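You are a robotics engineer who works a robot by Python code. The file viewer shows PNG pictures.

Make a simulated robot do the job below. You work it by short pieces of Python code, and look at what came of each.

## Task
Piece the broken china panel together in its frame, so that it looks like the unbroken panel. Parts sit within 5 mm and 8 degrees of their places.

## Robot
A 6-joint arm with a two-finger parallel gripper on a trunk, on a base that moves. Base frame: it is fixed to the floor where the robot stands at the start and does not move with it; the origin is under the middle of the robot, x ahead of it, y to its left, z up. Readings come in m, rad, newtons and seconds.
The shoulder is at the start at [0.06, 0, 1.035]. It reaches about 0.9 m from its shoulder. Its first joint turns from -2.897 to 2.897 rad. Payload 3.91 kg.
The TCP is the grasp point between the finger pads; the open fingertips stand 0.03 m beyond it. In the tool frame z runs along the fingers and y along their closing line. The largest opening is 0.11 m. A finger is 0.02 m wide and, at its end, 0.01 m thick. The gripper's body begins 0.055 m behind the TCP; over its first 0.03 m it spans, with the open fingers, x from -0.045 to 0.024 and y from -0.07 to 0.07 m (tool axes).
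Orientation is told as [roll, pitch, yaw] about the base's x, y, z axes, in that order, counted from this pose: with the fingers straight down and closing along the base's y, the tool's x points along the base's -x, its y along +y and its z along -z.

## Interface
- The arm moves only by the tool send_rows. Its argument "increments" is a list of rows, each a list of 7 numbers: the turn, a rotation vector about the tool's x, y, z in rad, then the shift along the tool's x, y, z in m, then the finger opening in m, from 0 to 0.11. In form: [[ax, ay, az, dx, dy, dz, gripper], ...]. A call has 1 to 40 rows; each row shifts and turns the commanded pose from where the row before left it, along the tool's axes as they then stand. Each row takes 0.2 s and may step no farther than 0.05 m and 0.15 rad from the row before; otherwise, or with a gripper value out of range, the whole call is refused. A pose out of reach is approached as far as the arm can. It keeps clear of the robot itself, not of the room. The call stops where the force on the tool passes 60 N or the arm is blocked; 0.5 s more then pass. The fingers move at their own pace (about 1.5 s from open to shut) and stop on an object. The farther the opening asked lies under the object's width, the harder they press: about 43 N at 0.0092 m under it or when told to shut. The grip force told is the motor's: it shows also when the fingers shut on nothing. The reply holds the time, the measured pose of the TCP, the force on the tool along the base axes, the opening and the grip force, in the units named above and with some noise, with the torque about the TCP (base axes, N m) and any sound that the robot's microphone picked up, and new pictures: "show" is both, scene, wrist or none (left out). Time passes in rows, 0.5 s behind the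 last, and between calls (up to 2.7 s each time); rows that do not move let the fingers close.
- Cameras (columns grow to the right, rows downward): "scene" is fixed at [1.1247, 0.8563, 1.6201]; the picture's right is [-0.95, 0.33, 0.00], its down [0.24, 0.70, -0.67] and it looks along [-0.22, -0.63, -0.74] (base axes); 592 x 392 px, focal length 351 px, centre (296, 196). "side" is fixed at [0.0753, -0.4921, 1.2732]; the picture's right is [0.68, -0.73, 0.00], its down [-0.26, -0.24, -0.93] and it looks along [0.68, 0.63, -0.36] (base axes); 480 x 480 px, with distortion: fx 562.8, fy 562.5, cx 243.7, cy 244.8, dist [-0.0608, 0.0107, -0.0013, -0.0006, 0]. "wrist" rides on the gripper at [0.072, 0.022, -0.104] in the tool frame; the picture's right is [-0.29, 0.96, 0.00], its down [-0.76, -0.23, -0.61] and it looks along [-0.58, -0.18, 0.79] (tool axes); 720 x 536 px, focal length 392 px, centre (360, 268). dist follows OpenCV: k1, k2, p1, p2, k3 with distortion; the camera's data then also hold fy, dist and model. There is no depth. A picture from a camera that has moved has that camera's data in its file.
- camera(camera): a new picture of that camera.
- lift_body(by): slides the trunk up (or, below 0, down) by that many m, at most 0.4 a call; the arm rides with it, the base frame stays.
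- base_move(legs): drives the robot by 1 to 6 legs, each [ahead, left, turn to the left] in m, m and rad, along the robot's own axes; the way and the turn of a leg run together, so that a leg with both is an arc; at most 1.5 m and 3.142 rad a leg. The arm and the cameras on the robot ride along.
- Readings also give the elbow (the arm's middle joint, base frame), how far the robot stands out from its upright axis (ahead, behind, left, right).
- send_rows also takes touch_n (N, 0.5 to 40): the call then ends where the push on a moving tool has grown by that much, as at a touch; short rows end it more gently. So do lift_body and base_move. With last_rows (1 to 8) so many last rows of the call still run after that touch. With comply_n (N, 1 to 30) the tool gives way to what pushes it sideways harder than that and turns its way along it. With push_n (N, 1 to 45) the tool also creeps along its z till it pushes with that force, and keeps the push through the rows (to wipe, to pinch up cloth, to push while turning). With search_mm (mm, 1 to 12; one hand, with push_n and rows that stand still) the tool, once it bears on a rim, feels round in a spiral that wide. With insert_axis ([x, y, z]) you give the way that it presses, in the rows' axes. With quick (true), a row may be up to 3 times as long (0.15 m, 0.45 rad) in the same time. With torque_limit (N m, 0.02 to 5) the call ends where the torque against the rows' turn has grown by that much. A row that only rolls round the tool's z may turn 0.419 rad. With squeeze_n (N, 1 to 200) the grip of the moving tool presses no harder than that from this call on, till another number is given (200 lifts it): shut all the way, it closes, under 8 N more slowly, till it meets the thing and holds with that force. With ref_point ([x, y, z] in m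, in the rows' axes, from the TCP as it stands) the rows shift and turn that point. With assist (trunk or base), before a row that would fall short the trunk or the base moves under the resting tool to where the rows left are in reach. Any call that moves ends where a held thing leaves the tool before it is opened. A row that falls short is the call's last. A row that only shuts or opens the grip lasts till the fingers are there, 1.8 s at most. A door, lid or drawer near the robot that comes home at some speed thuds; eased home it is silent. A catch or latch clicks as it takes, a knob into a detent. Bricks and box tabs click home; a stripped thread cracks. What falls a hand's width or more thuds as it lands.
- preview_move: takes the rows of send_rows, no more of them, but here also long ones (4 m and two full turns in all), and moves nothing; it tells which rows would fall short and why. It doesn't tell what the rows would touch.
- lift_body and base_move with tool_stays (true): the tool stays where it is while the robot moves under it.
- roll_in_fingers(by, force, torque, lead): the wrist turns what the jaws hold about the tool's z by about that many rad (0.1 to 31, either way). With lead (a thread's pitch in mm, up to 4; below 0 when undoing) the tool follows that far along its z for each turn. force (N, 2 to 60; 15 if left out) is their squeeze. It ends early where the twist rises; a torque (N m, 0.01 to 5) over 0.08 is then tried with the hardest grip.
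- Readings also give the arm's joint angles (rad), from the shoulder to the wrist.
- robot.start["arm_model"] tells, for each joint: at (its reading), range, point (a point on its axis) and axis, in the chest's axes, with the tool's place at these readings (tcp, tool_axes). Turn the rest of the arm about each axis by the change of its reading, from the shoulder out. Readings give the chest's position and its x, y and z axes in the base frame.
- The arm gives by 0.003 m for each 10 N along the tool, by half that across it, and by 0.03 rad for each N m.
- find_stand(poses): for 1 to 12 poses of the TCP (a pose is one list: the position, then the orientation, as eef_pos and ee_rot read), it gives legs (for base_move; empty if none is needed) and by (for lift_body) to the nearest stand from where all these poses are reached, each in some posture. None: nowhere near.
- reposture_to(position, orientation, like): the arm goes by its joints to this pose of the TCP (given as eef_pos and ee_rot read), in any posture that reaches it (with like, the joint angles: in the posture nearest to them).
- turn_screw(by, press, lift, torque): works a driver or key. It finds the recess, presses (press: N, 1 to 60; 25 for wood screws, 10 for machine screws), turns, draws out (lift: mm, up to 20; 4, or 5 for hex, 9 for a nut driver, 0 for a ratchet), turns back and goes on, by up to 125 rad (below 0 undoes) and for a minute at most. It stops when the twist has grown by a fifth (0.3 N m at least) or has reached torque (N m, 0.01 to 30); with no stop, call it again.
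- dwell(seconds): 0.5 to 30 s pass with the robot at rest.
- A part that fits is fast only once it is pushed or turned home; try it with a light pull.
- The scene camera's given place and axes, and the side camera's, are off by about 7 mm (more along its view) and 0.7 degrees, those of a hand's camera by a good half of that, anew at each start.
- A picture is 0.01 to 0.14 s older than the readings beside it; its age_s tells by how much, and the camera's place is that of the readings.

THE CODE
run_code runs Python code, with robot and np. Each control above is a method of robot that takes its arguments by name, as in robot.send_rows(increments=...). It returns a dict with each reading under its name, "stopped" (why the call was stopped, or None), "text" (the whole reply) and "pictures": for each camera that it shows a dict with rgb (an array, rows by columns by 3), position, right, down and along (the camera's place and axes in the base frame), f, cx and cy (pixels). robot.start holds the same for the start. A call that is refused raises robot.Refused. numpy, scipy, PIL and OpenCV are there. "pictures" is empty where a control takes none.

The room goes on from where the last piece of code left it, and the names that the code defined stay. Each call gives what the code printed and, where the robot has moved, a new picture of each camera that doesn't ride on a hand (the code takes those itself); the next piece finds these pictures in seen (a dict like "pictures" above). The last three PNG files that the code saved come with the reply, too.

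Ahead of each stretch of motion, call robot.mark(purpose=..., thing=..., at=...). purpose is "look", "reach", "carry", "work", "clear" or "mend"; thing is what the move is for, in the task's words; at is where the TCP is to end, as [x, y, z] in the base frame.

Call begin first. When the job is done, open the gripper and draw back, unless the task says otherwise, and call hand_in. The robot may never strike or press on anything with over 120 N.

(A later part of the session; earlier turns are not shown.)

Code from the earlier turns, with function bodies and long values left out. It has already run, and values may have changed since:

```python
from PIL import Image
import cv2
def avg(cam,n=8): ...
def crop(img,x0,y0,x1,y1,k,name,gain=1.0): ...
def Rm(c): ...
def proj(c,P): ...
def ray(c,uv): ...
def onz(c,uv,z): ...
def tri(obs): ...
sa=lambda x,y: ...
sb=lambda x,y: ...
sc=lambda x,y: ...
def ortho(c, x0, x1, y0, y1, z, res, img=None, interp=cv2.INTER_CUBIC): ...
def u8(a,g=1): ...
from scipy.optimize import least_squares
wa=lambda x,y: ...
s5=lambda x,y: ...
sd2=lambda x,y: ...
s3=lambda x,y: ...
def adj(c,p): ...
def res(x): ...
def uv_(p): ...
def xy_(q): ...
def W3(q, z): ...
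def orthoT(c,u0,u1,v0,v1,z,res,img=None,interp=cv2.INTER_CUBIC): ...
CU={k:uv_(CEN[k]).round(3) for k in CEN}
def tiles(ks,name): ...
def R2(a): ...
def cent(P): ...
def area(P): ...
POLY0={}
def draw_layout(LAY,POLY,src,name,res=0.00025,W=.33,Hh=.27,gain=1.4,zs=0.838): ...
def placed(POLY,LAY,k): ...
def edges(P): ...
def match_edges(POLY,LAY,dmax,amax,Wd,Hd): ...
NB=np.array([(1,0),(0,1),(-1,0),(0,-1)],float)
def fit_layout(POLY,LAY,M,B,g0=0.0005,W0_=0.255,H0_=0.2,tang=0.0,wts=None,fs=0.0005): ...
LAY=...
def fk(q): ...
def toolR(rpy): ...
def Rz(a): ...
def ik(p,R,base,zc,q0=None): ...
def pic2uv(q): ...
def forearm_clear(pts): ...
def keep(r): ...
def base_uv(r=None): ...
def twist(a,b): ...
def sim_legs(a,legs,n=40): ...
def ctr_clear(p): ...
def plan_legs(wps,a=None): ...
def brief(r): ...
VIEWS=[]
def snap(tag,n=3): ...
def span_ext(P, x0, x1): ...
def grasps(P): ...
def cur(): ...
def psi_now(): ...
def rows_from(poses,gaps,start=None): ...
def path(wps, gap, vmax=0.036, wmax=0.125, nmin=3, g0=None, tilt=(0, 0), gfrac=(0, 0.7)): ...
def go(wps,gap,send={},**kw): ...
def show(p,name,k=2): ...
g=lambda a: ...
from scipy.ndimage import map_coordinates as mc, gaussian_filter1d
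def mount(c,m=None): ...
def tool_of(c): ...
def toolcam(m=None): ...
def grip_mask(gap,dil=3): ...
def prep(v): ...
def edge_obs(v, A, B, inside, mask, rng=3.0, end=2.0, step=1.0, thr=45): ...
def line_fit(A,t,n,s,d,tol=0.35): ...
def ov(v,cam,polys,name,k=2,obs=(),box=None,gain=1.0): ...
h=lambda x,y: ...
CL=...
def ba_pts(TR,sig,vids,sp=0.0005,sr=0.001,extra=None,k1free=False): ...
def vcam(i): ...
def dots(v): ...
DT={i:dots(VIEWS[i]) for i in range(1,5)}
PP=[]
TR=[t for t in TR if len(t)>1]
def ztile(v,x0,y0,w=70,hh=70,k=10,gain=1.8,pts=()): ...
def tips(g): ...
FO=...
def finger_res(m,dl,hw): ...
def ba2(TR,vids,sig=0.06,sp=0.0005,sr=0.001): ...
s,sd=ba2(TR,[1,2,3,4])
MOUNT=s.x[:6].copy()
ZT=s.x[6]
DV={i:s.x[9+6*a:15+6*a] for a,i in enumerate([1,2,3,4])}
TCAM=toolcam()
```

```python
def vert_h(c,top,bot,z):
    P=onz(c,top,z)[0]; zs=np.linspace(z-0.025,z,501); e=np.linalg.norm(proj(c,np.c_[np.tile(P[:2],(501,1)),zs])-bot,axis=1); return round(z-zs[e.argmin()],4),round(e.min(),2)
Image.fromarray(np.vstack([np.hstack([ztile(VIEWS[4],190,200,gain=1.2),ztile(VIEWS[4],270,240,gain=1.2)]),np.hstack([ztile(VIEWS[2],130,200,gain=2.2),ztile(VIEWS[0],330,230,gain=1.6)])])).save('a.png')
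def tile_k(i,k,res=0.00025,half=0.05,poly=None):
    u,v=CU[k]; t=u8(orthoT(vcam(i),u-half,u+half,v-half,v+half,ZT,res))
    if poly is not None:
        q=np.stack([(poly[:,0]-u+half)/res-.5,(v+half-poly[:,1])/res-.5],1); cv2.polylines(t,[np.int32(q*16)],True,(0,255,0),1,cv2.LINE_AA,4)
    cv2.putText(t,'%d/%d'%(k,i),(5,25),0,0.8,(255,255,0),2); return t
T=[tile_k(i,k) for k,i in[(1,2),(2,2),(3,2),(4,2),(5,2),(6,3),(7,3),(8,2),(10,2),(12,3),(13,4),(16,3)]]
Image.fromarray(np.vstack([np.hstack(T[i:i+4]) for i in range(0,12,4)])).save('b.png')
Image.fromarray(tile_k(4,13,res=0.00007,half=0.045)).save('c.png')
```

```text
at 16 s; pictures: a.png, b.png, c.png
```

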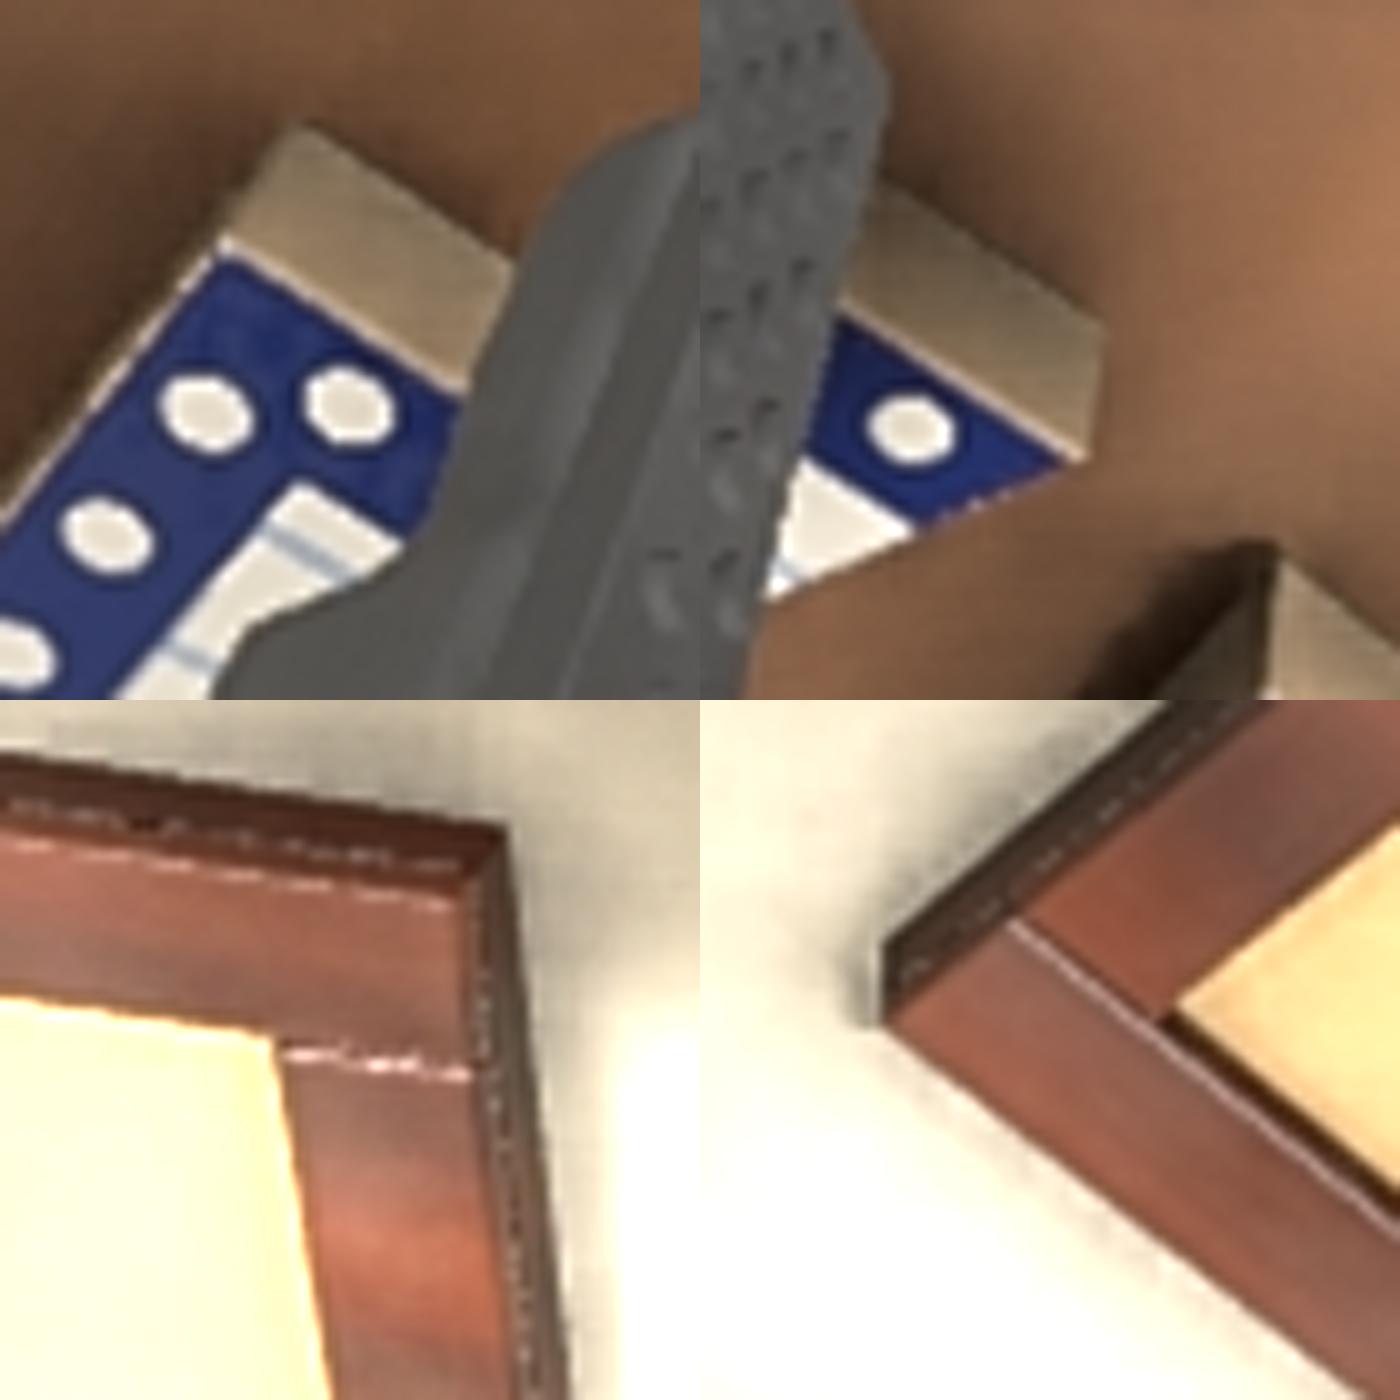

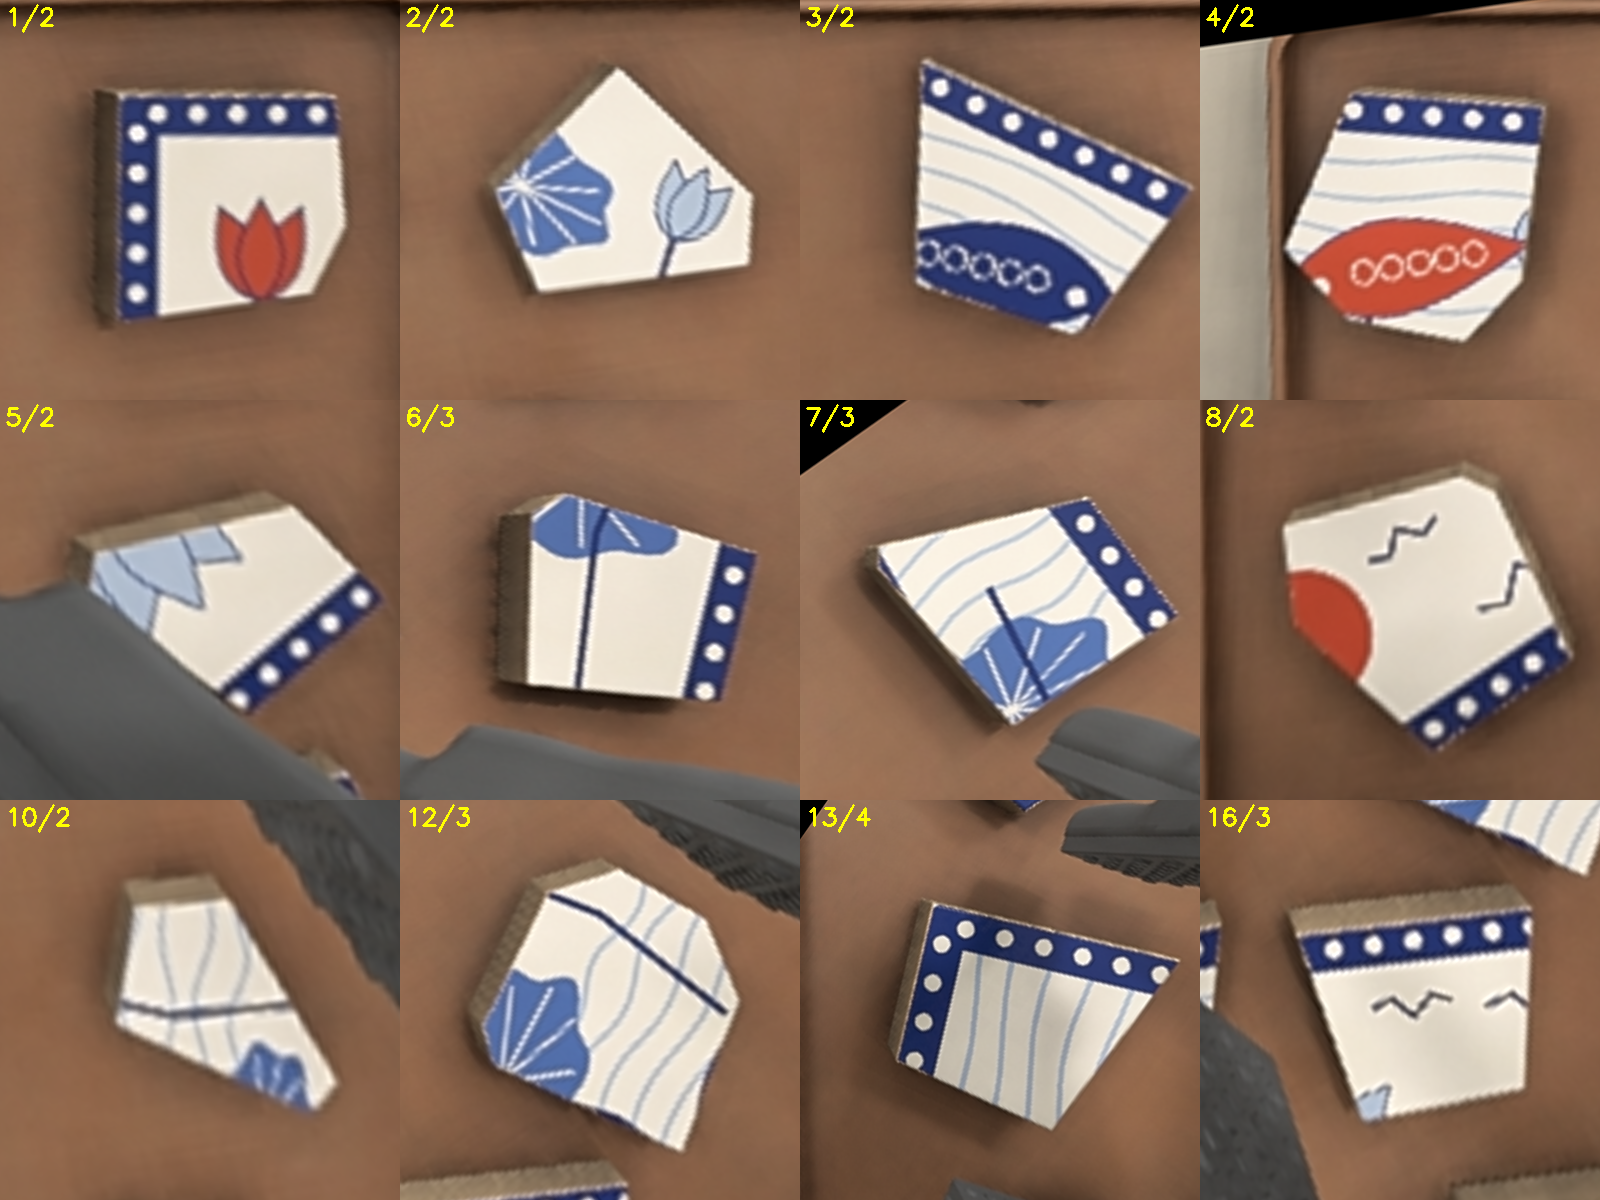

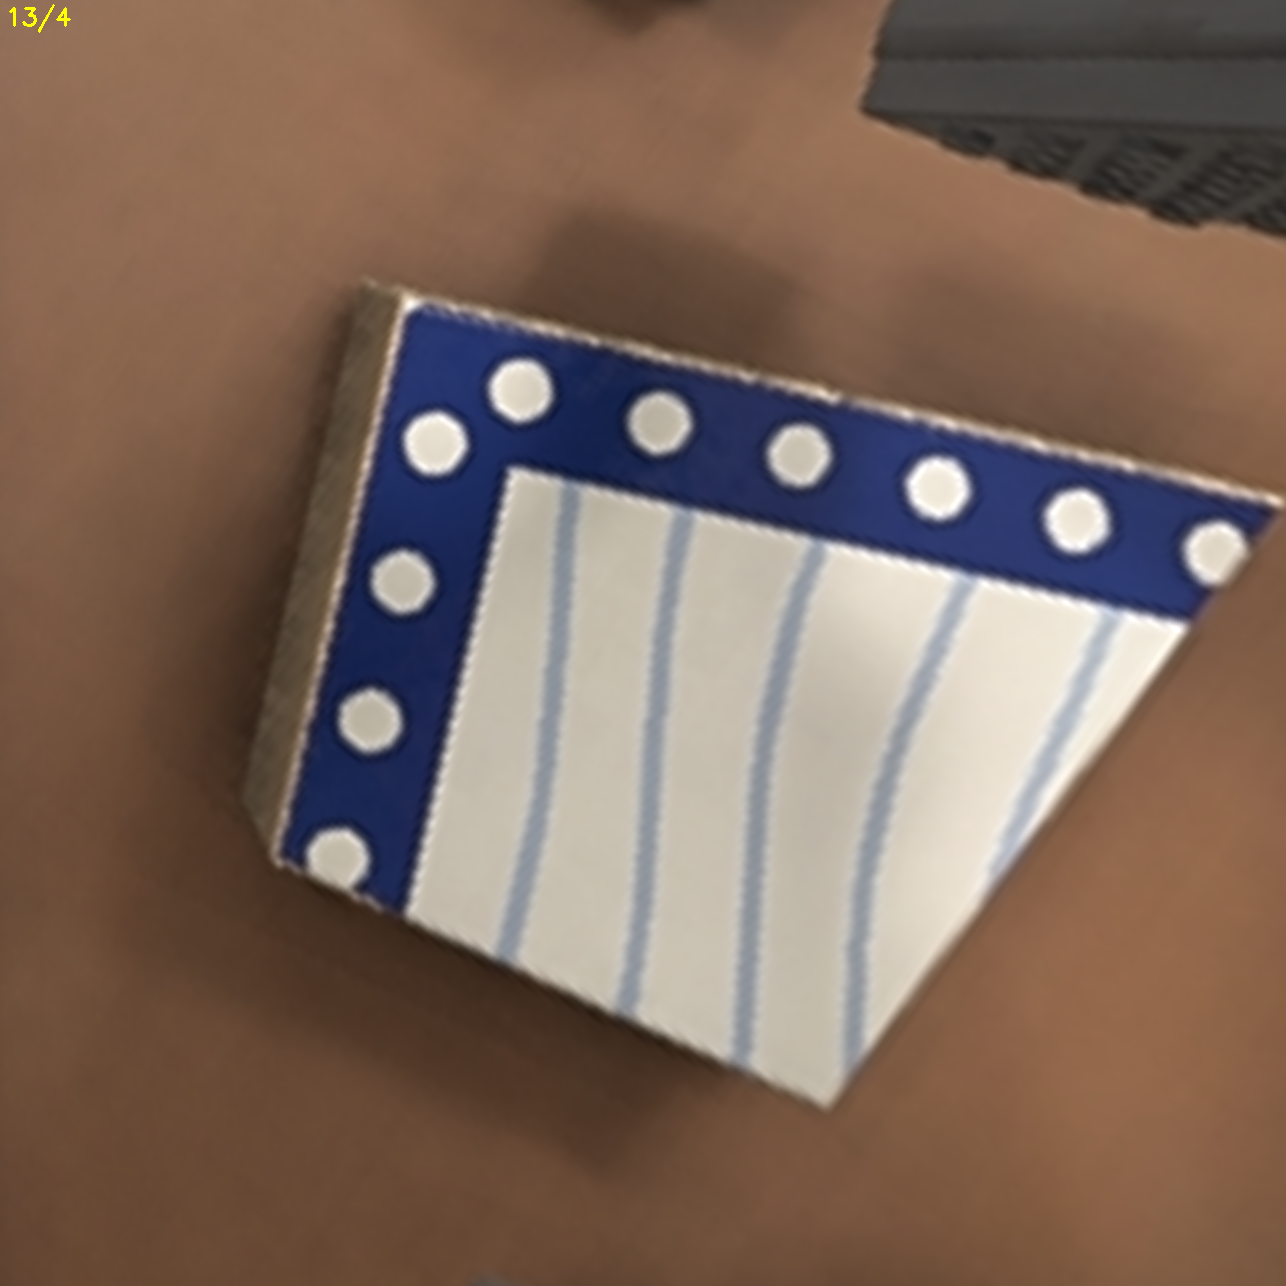

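```python
c4=vcam(4)
print('thick',vert_h(c4,np.array([190+22.0,200+23.8]),np.array([190+30.0,200+11.8]),ZT),vert_h(c4,np.array([270+39.0,240+46.0]),np.array([270+40.8,240+32.5]),ZT))
RP2={1:[(118,93),(335,96),(347,222),(313,293),(116,324)],2:[(618,68),(751,192),(750,263),(538,293),(496,190)],3:[(924,60),(1193,186),(1088,328),(1072,335),(918,283)],
4:[(1351,91),(1545,104),(1522,280),(1465,342),(1347,318),(1285,247)],5:[(293,505),(384,598),(243,716),(88,593),(93,552)],6:[(530,514),(566,494),(757,552),(720,702),(528,685)],
7:[(879,547),(1090,497),(1178,613),(1012,725),(879,566)],8:[(1285,525),(1462,476),(1495,492),(1574,658),(1437,752),(1292,620)],
10:[(133,908),(227,898),(337,1084),(317,1110),(116,1022)],12:[(620,869),(706,919),(739,1000),(682,1150),(492,1060),(482,1025),(547,895)],
13:[(933,902),(1179,960),(1052,1130),(897,1061)],16:[(1295,935),(1531,908),(1525,1088),(1365,1122)]}
order=[1,2,3,4,5,6,7,8,10,12,13,16]; POLY={}
for i,k in enumerate(order):
    p=np.array(RP2[k],float)-[400*(i%4),400*(i//4)]
    POLY[k]=np.stack([CU[k][0]-.05+p[:,0]*.00025,CU[k][1]+.05-p[:,1]*.00025],1)[::-1]
sh=np.mean([cent(POLY[k])-cent(POLY0[k]) for k in(7,8,10,12,13,16)],0); print(sh)
def inset(P,d):
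    A,B_,T,N,L=edges(P); return lines2poly(N,(A*N).sum(1)-d)
def lines2poly(N,D):
    return np.array([np.linalg.solve(np.array([N[i-1],N[i]]),np.array([D[i-1],D[i]])) for i in range(len(N))])
for k in POLY0:
    if k not in POLY: POLY[k]=inset(POLY0[k],0.0004)+sh
def border_edges(k):
    Q=placed(POLY,LAY,k); A,B_,T,N,L=edges(Q); m=(A+B_)/2
    return [e for e in range(len(Q)) if any(N[e]@NB[j]>0.95 and m[e]@NB[j]>[0.122,0.092][j%2] for j in range(4))]
BE={k:border_edges(k) for k in POLY}; print(BE)
# profile across the border band of 13
for e in BE[13]:
    A,B_,T,N,L=[a[e] for a in edges(POLY[13])]; o=np.arange(-0.013,0.004,0.0001); s_=np.linspace(0.3,0.9,60)*L
    G=A+s_[:,None,None]*T+o[None,:,None]*N; uv=proj(c4,W3(G.reshape(-1,2),ZT))-.5
    Y=np.percentile(mc(prep(VIEWS[4])['Y'],[uv[:,1],uv[:,0]],order=1).reshape(60,-1),40,axis=0)
    print([(round(a*1e3,1),int(y)) for a,y in zip(o,Y) if -0.0112<a<-0.0092 or -0.0012<a<0.0014])
```

```text
thick (np.float64(0.012), np.float64(0.9)) (np.float64(0.0117), np.float64(0.36))
[ 0.00670062 -0.00017138]
{1: [3, 4], 2: [], 3: [3], 4: [4], 5: [2], 6: [1], 7: [2], 8: [1], 10: [], 12: [], 13: [2, 3], 16: [2], 9: [1, 2], 11: [], 14: [2], 15: [], 17: [4], 18: [2, 3], 19: [2], 20: []}
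[(np.float64(-11.1), 186), (np.float64(-11.0), 188), (np.float64(-10.9), 189), (np.float64(-10.8), 190), (np.float64(-10.7), 192), (np.float64(-10.6), 190), (np.float64(-10.5), 187), (np.float64(-10.4), 176), (np.float64(-10.3), 164), (np.float64(-10.2), 147), (np.float64(-10.1), 126), (np.float64(-10.0), 104), (np.float64(-9.9), 83), (np.float64(-9.8), 68), (np.float64(-9.7), 54), (np.float64(-9.6), 47), (np.float64(-9.5), 45), (np.float64(-9.4), 43), (np.float64(-9.3), 43), (np.float64(-9.2), 45), (np.float64(-1.1), 50), (np.float64(-1.0), 52), (np.float64(-0.9), 58), (np.float64(-0.8), 65), (np.float64(-0.7), 75), (np.float64(-0.6), 89), (np.float64(-0.5), 102), (np.float64(-0.4), 116), (np.float64(-0.3), 128), (np.float64(-0.2), 139), (np.float64(-0.1), 139), (np.float64(-0.0), 136), (np.float64(0.1), 127), (np.float64(0.2), 118), (np.float64(0.3), 108), (np.float64(0.4), 98), (np.float64(0.5), 88), (np.float64(0.6), 80), (np.float64(0.7), 75), (np.float64(0.8), 72), (np.float64(0.9), 72), (np.float64(1.0), 72), (np.float64(1.1), 72), (np.float64(1.2), 72), (np.float64(1.3), 73), (np.float64(1.4), 73)]
[(np.float64(-11.1), 187), (np.float64(-11.0), 187), (np.float64(-10.9), 188), (np.float64(-10.8), 190), (np.float64(-10.7), 191), (np.float64(-10.6), 192), (np.float64(-10.5), 194), (np.float64(-10.4), 194), (np.float64(-10.3), 189), (np.float64(-10.2), 179), (np.float64(-10.1), 163), (np.float64(-10.0), 140), (np.float64(-9.9), 117), (np.float64(-9.8), 94), (np.float64(-9.7), 75), (np.float64(-9.6), 61), (np.float64(-9.5), 49), (np.float64(-9.4), 40), (np.float64(-9.3), 36), (np.float64(-9.2), 35), (np.float64(-1.1), 37), (np.float64(-1.0), 37), (np.float64(-0.9), 38), (np.float64(-0.8), 41), (np.float64(-0.7), 46), (np.float64(-0.6), 53), (np.float64(-0.5), 67), (np.float64(-0.4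), 82), (np.float64(-0.3), 99), (np.float64(-0.2), 112), (np.float64(-0.1), 124), (np.float64(-0.0), 128), (np.float64(0.1), 125), (np.float64(0.2), 121), (np.float64(0.3), 111), (np.float64(0.4), 103), (np.float64(0.5), 95), (np.float64(0.6), 88), (np.float64(0.7), 85), (np.float64(0.8), 83), (np.float64(0.9), 82), (np.float64(1.0), 81), (np.float64(1.1), 81), (np.float64(1.2), 80), (np.float64(1.3), 79), (np.float64(1.4), 78)]
at 16 s; pictures: none, as the robot has not moved
```

```python
BAND=0.010; BIAS=0.12
def edge_obs_col(v,A,B,inside,mask,rng=2.0,end=1.5):
    L=np.linalg.norm(B-A)
    if L<2*end+3: return None
    t=(B-A)/L; n=np.array([t[1],-t[0]]); n=n if (A-inside)@n>0 else -n
    s=np.arange(end,L-end,0.7); o=np.arange(-rng-2.5,rng+2.51,0.25); C=A+s[:,None]*t
    G=C[:,None]+o[None,:,None]*n; ok=(G[...,0].min(1)>1)&(G[...,0].max(1)<719)&(G[...,1].min(1)>1)&(G[...,1].max(1)<535)
    if ok.sum()<3: return None
    G=G[ok];s=s[ok]; co=[G[...,1]-.5,G[...,0]-.5]; ok=~(mc(mask.astype(np.float32),co,order=0)>0)[:,8:-4].any(1)
    I=np.stack([mc(v['rgb'][...,j],co,order=1) for j in range(3)],-1); ci=I[:,6:10].mean(1); co_=I[:,-10:-6].mean(1); dc=ci-co_; nd=np.linalg.norm(dc,axis=1)
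    ok&=(nd>45)&((ci[:,2]-ci[:,0]>15)|(ci[:,0]-ci[:,1]>80))
    F=np.einsum('ijk,ik->ij',I,dc/(nd[:,None]+1e-6)); g=gaussian_filter1d(F,2.5,axis=1,order=1); i=10+np.argmin(g[:,10:-10],1); ar=np.arange(len(i))
    ok&=(i>10)&(i<len(o)-11); a,b,c=g[ar,i-1],g[ar,i],g[ar,i+1]; d=o[i]+0.25*0.5*(a-c)/(a-2*b+c+1e-9)
    return line_fit(A,t,n,s[ok],d[ok],tol=0.5)
def white_poly(P,be):
    A,B_,T,N,L=edges(P); D=(A*N).sum(1); D[be]-=BAND; return lines2poly(N,D)
def observe(v,cam,to3,P,be,mask,rng=3.0,col=True,thr=45):
    # P polygon (2D), to3 maps 2D->3D. returns edge observations
    prep(v); Wp=white_poly(P,be); X=to3(Wp)
    if ((X-cam['position'])@cam['along']).min()<0.03: return []
    q=proj(cam,X); ins=q.mean(0); out=[]
    if q[:,0].max()<0 or q[:,0].min()>720 or q[:,1].max()<0 or q[:,1].min()>420: return []
    for e in range(len(P)):
        A,B_=q[e],q[(e+1)%len(P)]; o=edge_obs(v,A,B_,ins,mask,rng,thr=thr); L=np.linalg.norm(A-B_)
        if o: o.update(e=e,b=BIAS,sig=np.sqrt(0.05**2+0.25**2/(o['N']/2))); out.append(o)
        if col and e not in be and (o is None or o['N']<0.5*L):
            o=edge_obs_col(v,A,B_,ins,mask,min(rng,2.0))
            if o: o.update(e=e,b=0.0,sig=np.sqrt(0.3**2+0.5**2/(o['N']/2)),col=True); out.append(o)
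    return out
def obs_res(cam,to3,P,be,obs):
    if not obs: return np.zeros(0)
    q=proj(cam,to3(white_poly(P,be))); e=np.array([o['e'] for o in obs]); A=q[e]; t=q[(e+1)%len(P)]-A; t/=np.linalg.norm(t,axis=1)[:,None]
    n=np.stack([t[:,1],-t[:,0]],1); n*=np.sign((n*np.array([o['n'] for o in obs])).sum(1))[:,None]
    pts=np.array([o['pts'] for o in obs]); d=np.einsum('ijk,ik->ij',pts-A[:,None],n)-np.array([o['b'] for o in obs])[:,None]
    return (d/np.array([o['sig'] for o in obs])[:,None]).ravel()
def perturb(P,x):
    # move each edge's two ends along its normal
    A,B_,T,N,L=edges(P); x=x.reshape(-1,2); A2=A+N*x[:,:1]; B2=B_+N*x[:,1:]; t=B2-A2; t/=np.linalg.norm(t,axis=1)[:,None]; n=np.stack([t[:,1],-t[:,0]],1)
    return lines2poly(n,(A2*n).sum(1))
def vmask(v):
    if 'mask' not in v: v['mask']=grip_mask(v['r']['finger_gap'] if 'gap' not in v else v['gap'],2)
    return v['mask']
flat=lambda P:W3(P,ZT)
NOBS={}
for k in POLY:
    P=POLY[k]; P_in=P.copy()
    for rng in(3.0,2.0,1.5):
        ob={i:observe(VIEWS[i],vcam(i),flat,P,BE[k],vmask(VIEWS[i]),rng) for i in(1,2,3,4)}; cams={i:vcam(i) for i in ob}
        if not any(ob.values()): break
        f=lambda x:np.concatenate([obs_res(cams[i],flat,perturb(P_in,x),BE[k],ob[i]) for i in ob]+[x/0.0007,np.diff(x.reshape(-1,2)).ravel()/(0.03*edges(P_in)[4]+1e-4)])
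        s=least_squares(f,np.zeros(2*len(P)),loss='soft_l1',x_scale=1e-4); P=perturb(P_in,s.x)
    POLY[k]=P; NOBS[k]=[sum(o['N'] for i in ob for o in ob[i] if o['e']==e) for e in range(len(P))]
    print(k,NOBS[k],{i:np.round(np.sqrt(np.mean(obs_res(cams[i],flat,P,BE[k],ob[i])**2)),1) for i in ob if ob[i]})
best={1:2,2:2,3:2,4:2,5:2,6:3,7:3,8:2,10:2,12:3,13:4,16:3,14:2,18:4,19:3,20:2}
T=[tile_k(i,k,poly=POLY[k]) for k,i in best.items()]
Image.fromarray(np.vstack([np.hstack(T[i:i+4]) for i in range(0,16,4)])).save('b.png')
```

```text
1 [21, 19, 22, 41, 48] {2: np.float64(0.1)}
2 [99, 101, 30, 42, 83] {2: np.float64(0.7), 3: np.float64(0.6)}
3 [143, 0, 89, 142, 67] {1: np.float64(0.5), 2: np.float64(1.4), 3: np.float64(0.7)}
4 [47, 32, 35, 50, 102, 62] {1: np.float64(0.6), 2: np.float64(0.4)}
5 [20, 21, 33, 23, 83] {2: np.float64(0.5), 3: np.float64(0.6)}
6 [48, 55, 55, 16, 83] {2: np.float64(1.0), 3: np.float64(0.7)}
7 [103, 125, 155, 199, 52] {1: np.float64(1.0), 2: np.float64(0.8), 3: np.float64(1.0), 4: np.float64(1.5)}
8 [173, 242, 189, 37, 110, 29] {1: np.float64(1.4), 2: np.float64(1.1), 3: np.float64(0.6), 4: np.float64(1.0)}
10 [30, 4, 29, 16, 31] {1: np.float64(0.1), 2: np.float64(0.3)}
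12 [110, 32, 76, 51, 44, 55, 40] {1: np.float64(2.7), 2: np.float64(3.0), 3: np.float64(2.0), 4: np.float64(1.1)}
13 [103, 156, 186, 115] {2: np.float64(0.7), 3: np.float64(0.9), 4: np.float64(0.8)}
16 [65, 45, 110, 66] {2: np.float64(1.2), 3: np.float64(0.7), 4: np.float64(0.6)}
9 [0, 0, 0, 0] {}
11 [0, 0, 0, 0, 0] {}
14 [0, 6, 17, 42, 77] {1: np.float64(1.2), 2: np.float64(0.7), 3: np.float64(0.9)}
15 [0, 0, 0, 0, 0, 0, 0] {}
17 [0, 0, 0, 0, 0] {}
18 [17, 25, 41, 65] {2: np.float64(0.9), 3: np.float64(0.2), 4: np.float64(0.2)}
19 [8, 0, 5, 47, 48] {2: np.float64(1.0), 3: np.float64(0.7)}
20 [41, 45, 40, 7, 19, 56] {1: np.float64(6.0), 2: np.float64(0.9), 3: np.float64(0.8), 4: np.float64(0.9)}
at 16 s; pictures: b.png
```

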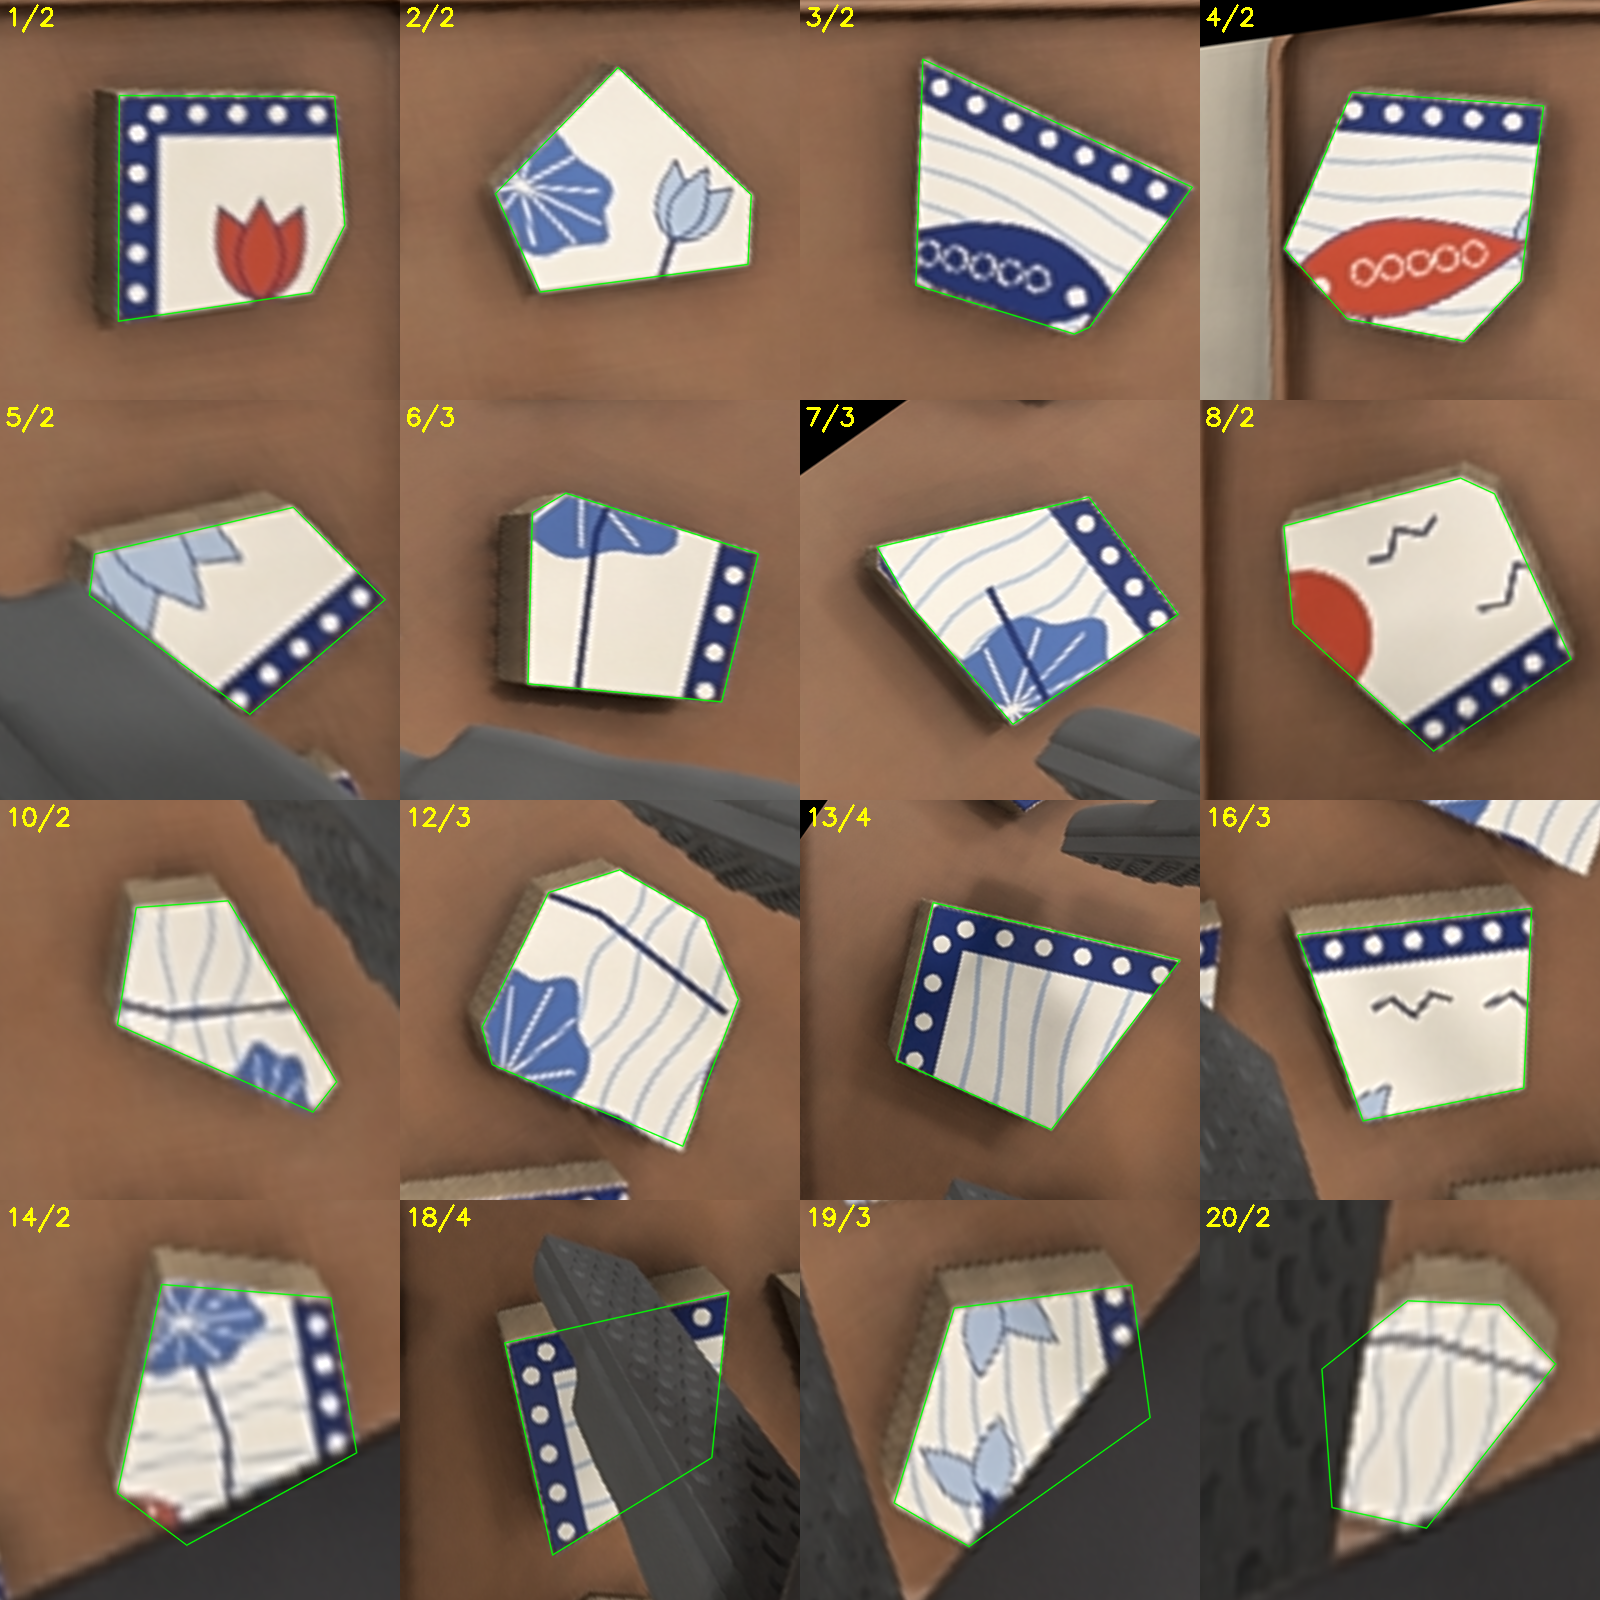

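```python
PD=np.array([(x,y) for x in np.arange(-.12,.1201,.01) for y in(-.095,.095)]+[(x,y) for y in np.arange(-.09,.0901,.01) for x in(-.125,.125)])
def rigid(A,B_):
    a,b=A.mean(0),B_.mean(0); H=(A-a).T@(B_-b); th=np.arctan2(H[0,1]-H[1,0],H[0,0]+H[1,1]); return th,b-R2(th)@a
def inside(P,q,m=0):
    A,B_,T,N,L=edges(P); return (np.einsum('ejk,ek->ej',q[None]-A[:,None],N)<-m).all(0)
LD={}
for k in POLY:
    if not BE[k]: continue
    q=np.vstack([uv_(onz(vcam(i),DT[i][:,:2],ZT)) for i in(2,3,4)]); q=q[inside(POLY[k],q,0.002)]-cent(POLY[k])
    if len(q)<2: continue
    L=LAY[k].copy(); L[1:]*=[0.26/0.2591,0.2/0.197]
    for it in range(3):
        w=q@R2(L[0]).T+L[1:]; j=np.linalg.norm(w[:,None]-PD,axis=2).argmin(1); ok=np.linalg.norm(w-PD[j],axis=1)<0.004; th,t=rigid(q[ok],PD[j[ok]]); L=np.r_[th,t]
    w=q@R2(L[0]).T+L[1:]; LD[k]=L; print(k,ok.sum(),(np.abs(w-PD[j])[ok].max()*1e3).round(2),(L[1:]*1e3).round(1),(placed(POLY,LD,k)*1e3).round(2).tolist())
M,B=match_edges(POLY,LD,0.005,0.15,.26,.2)
for a,ea,b,eb in M:
    pa,qa,ta,na,la=[e[ea] for e in edges(placed(POLY,LD,a))]; pb,qb,tb,nb,lb=[e[eb] for e in edges(placed(POLY,LD,b))]
    print(a,b,round((pb-pa)@na*1e3,2),round((qb-pa)@na*1e3,2))
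ZR=0.837
for i,nm in[(2,'a'),(1,'b')]:
    Image.fromarray(u8(orthoT(vcam(i),0.04,0.39,-0.56,-0.27,ZR,0.00025),1.3)).save(nm+'.png')
Image.fromarray(u8(orthoT(mount(VIEWS[0]),0.04,0.39,-0.56,-0.27,ZR,0.00025),1.3)).save('c.png')
```

```text
1 10 0.07 [-103.1   73.5] [[-129.64, 43.03], [-81.42, 50.34], [-73.07, 67.23], [-75.72, 99.34], [-129.56, 99.45]]
3 7 0.05 [-52.7 -77.3] [[-35.63, -47.77], [-76.64, -53.66], [-79.38, -56.8], [-87.63, -99.43], [-13.06, -99.58]]
4 4 0.04 [ 51.4 -71.1] [[84.78, -59.32], [67.96, -43.0], [38.34, -39.43], [25.28, -55.39], [22.66, -99.46], [70.74, -99.55]]
6 3 0.06 [-102.1   23.1] [[-81.68, 48.94], [-129.76, 41.49], [-129.62, 3.41], [-79.25, 0.4], [-72.33, 7.22]]
7 7 0.05 [-102.5  -23.3] [[-77.7, -39.66], [-80.16, -1.02], [-129.68, 2.05], [-129.61, -34.75], [-79.89, -56.78]]
8 11 0.07 [54.6 67.9] [[84.52, 53.53], [73.01, 99.45], [31.6, 99.45], [24.59, 54.43], [29.47, 46.45], [72.88, 31.88]]
13 16 0.05 [-108.7  -71.9] [[-89.11, -99.42], [-81.07, -57.73], [-129.66, -36.14], [-129.59, -99.47]]
16 6 0.11 [ 1.4 77.8] [[-17.63, 51.59], [23.23, 55.09], [30.33, 99.52], [-28.5, 99.59]]
18 12 0.09 [105.7 -77. ] [[129.61, -45.1], [85.44, -60.1], [72.33, -99.43], [129.65, -99.42]]
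1 6 1.34 1.51
3 13 1.46 1.48
4 18 0.87 1.46
6 7 1.47 1.36
7 13 1.35 1.29
8 16 1.44 1.27
at 16 s; pictures: a.png, b.png, c.png
```

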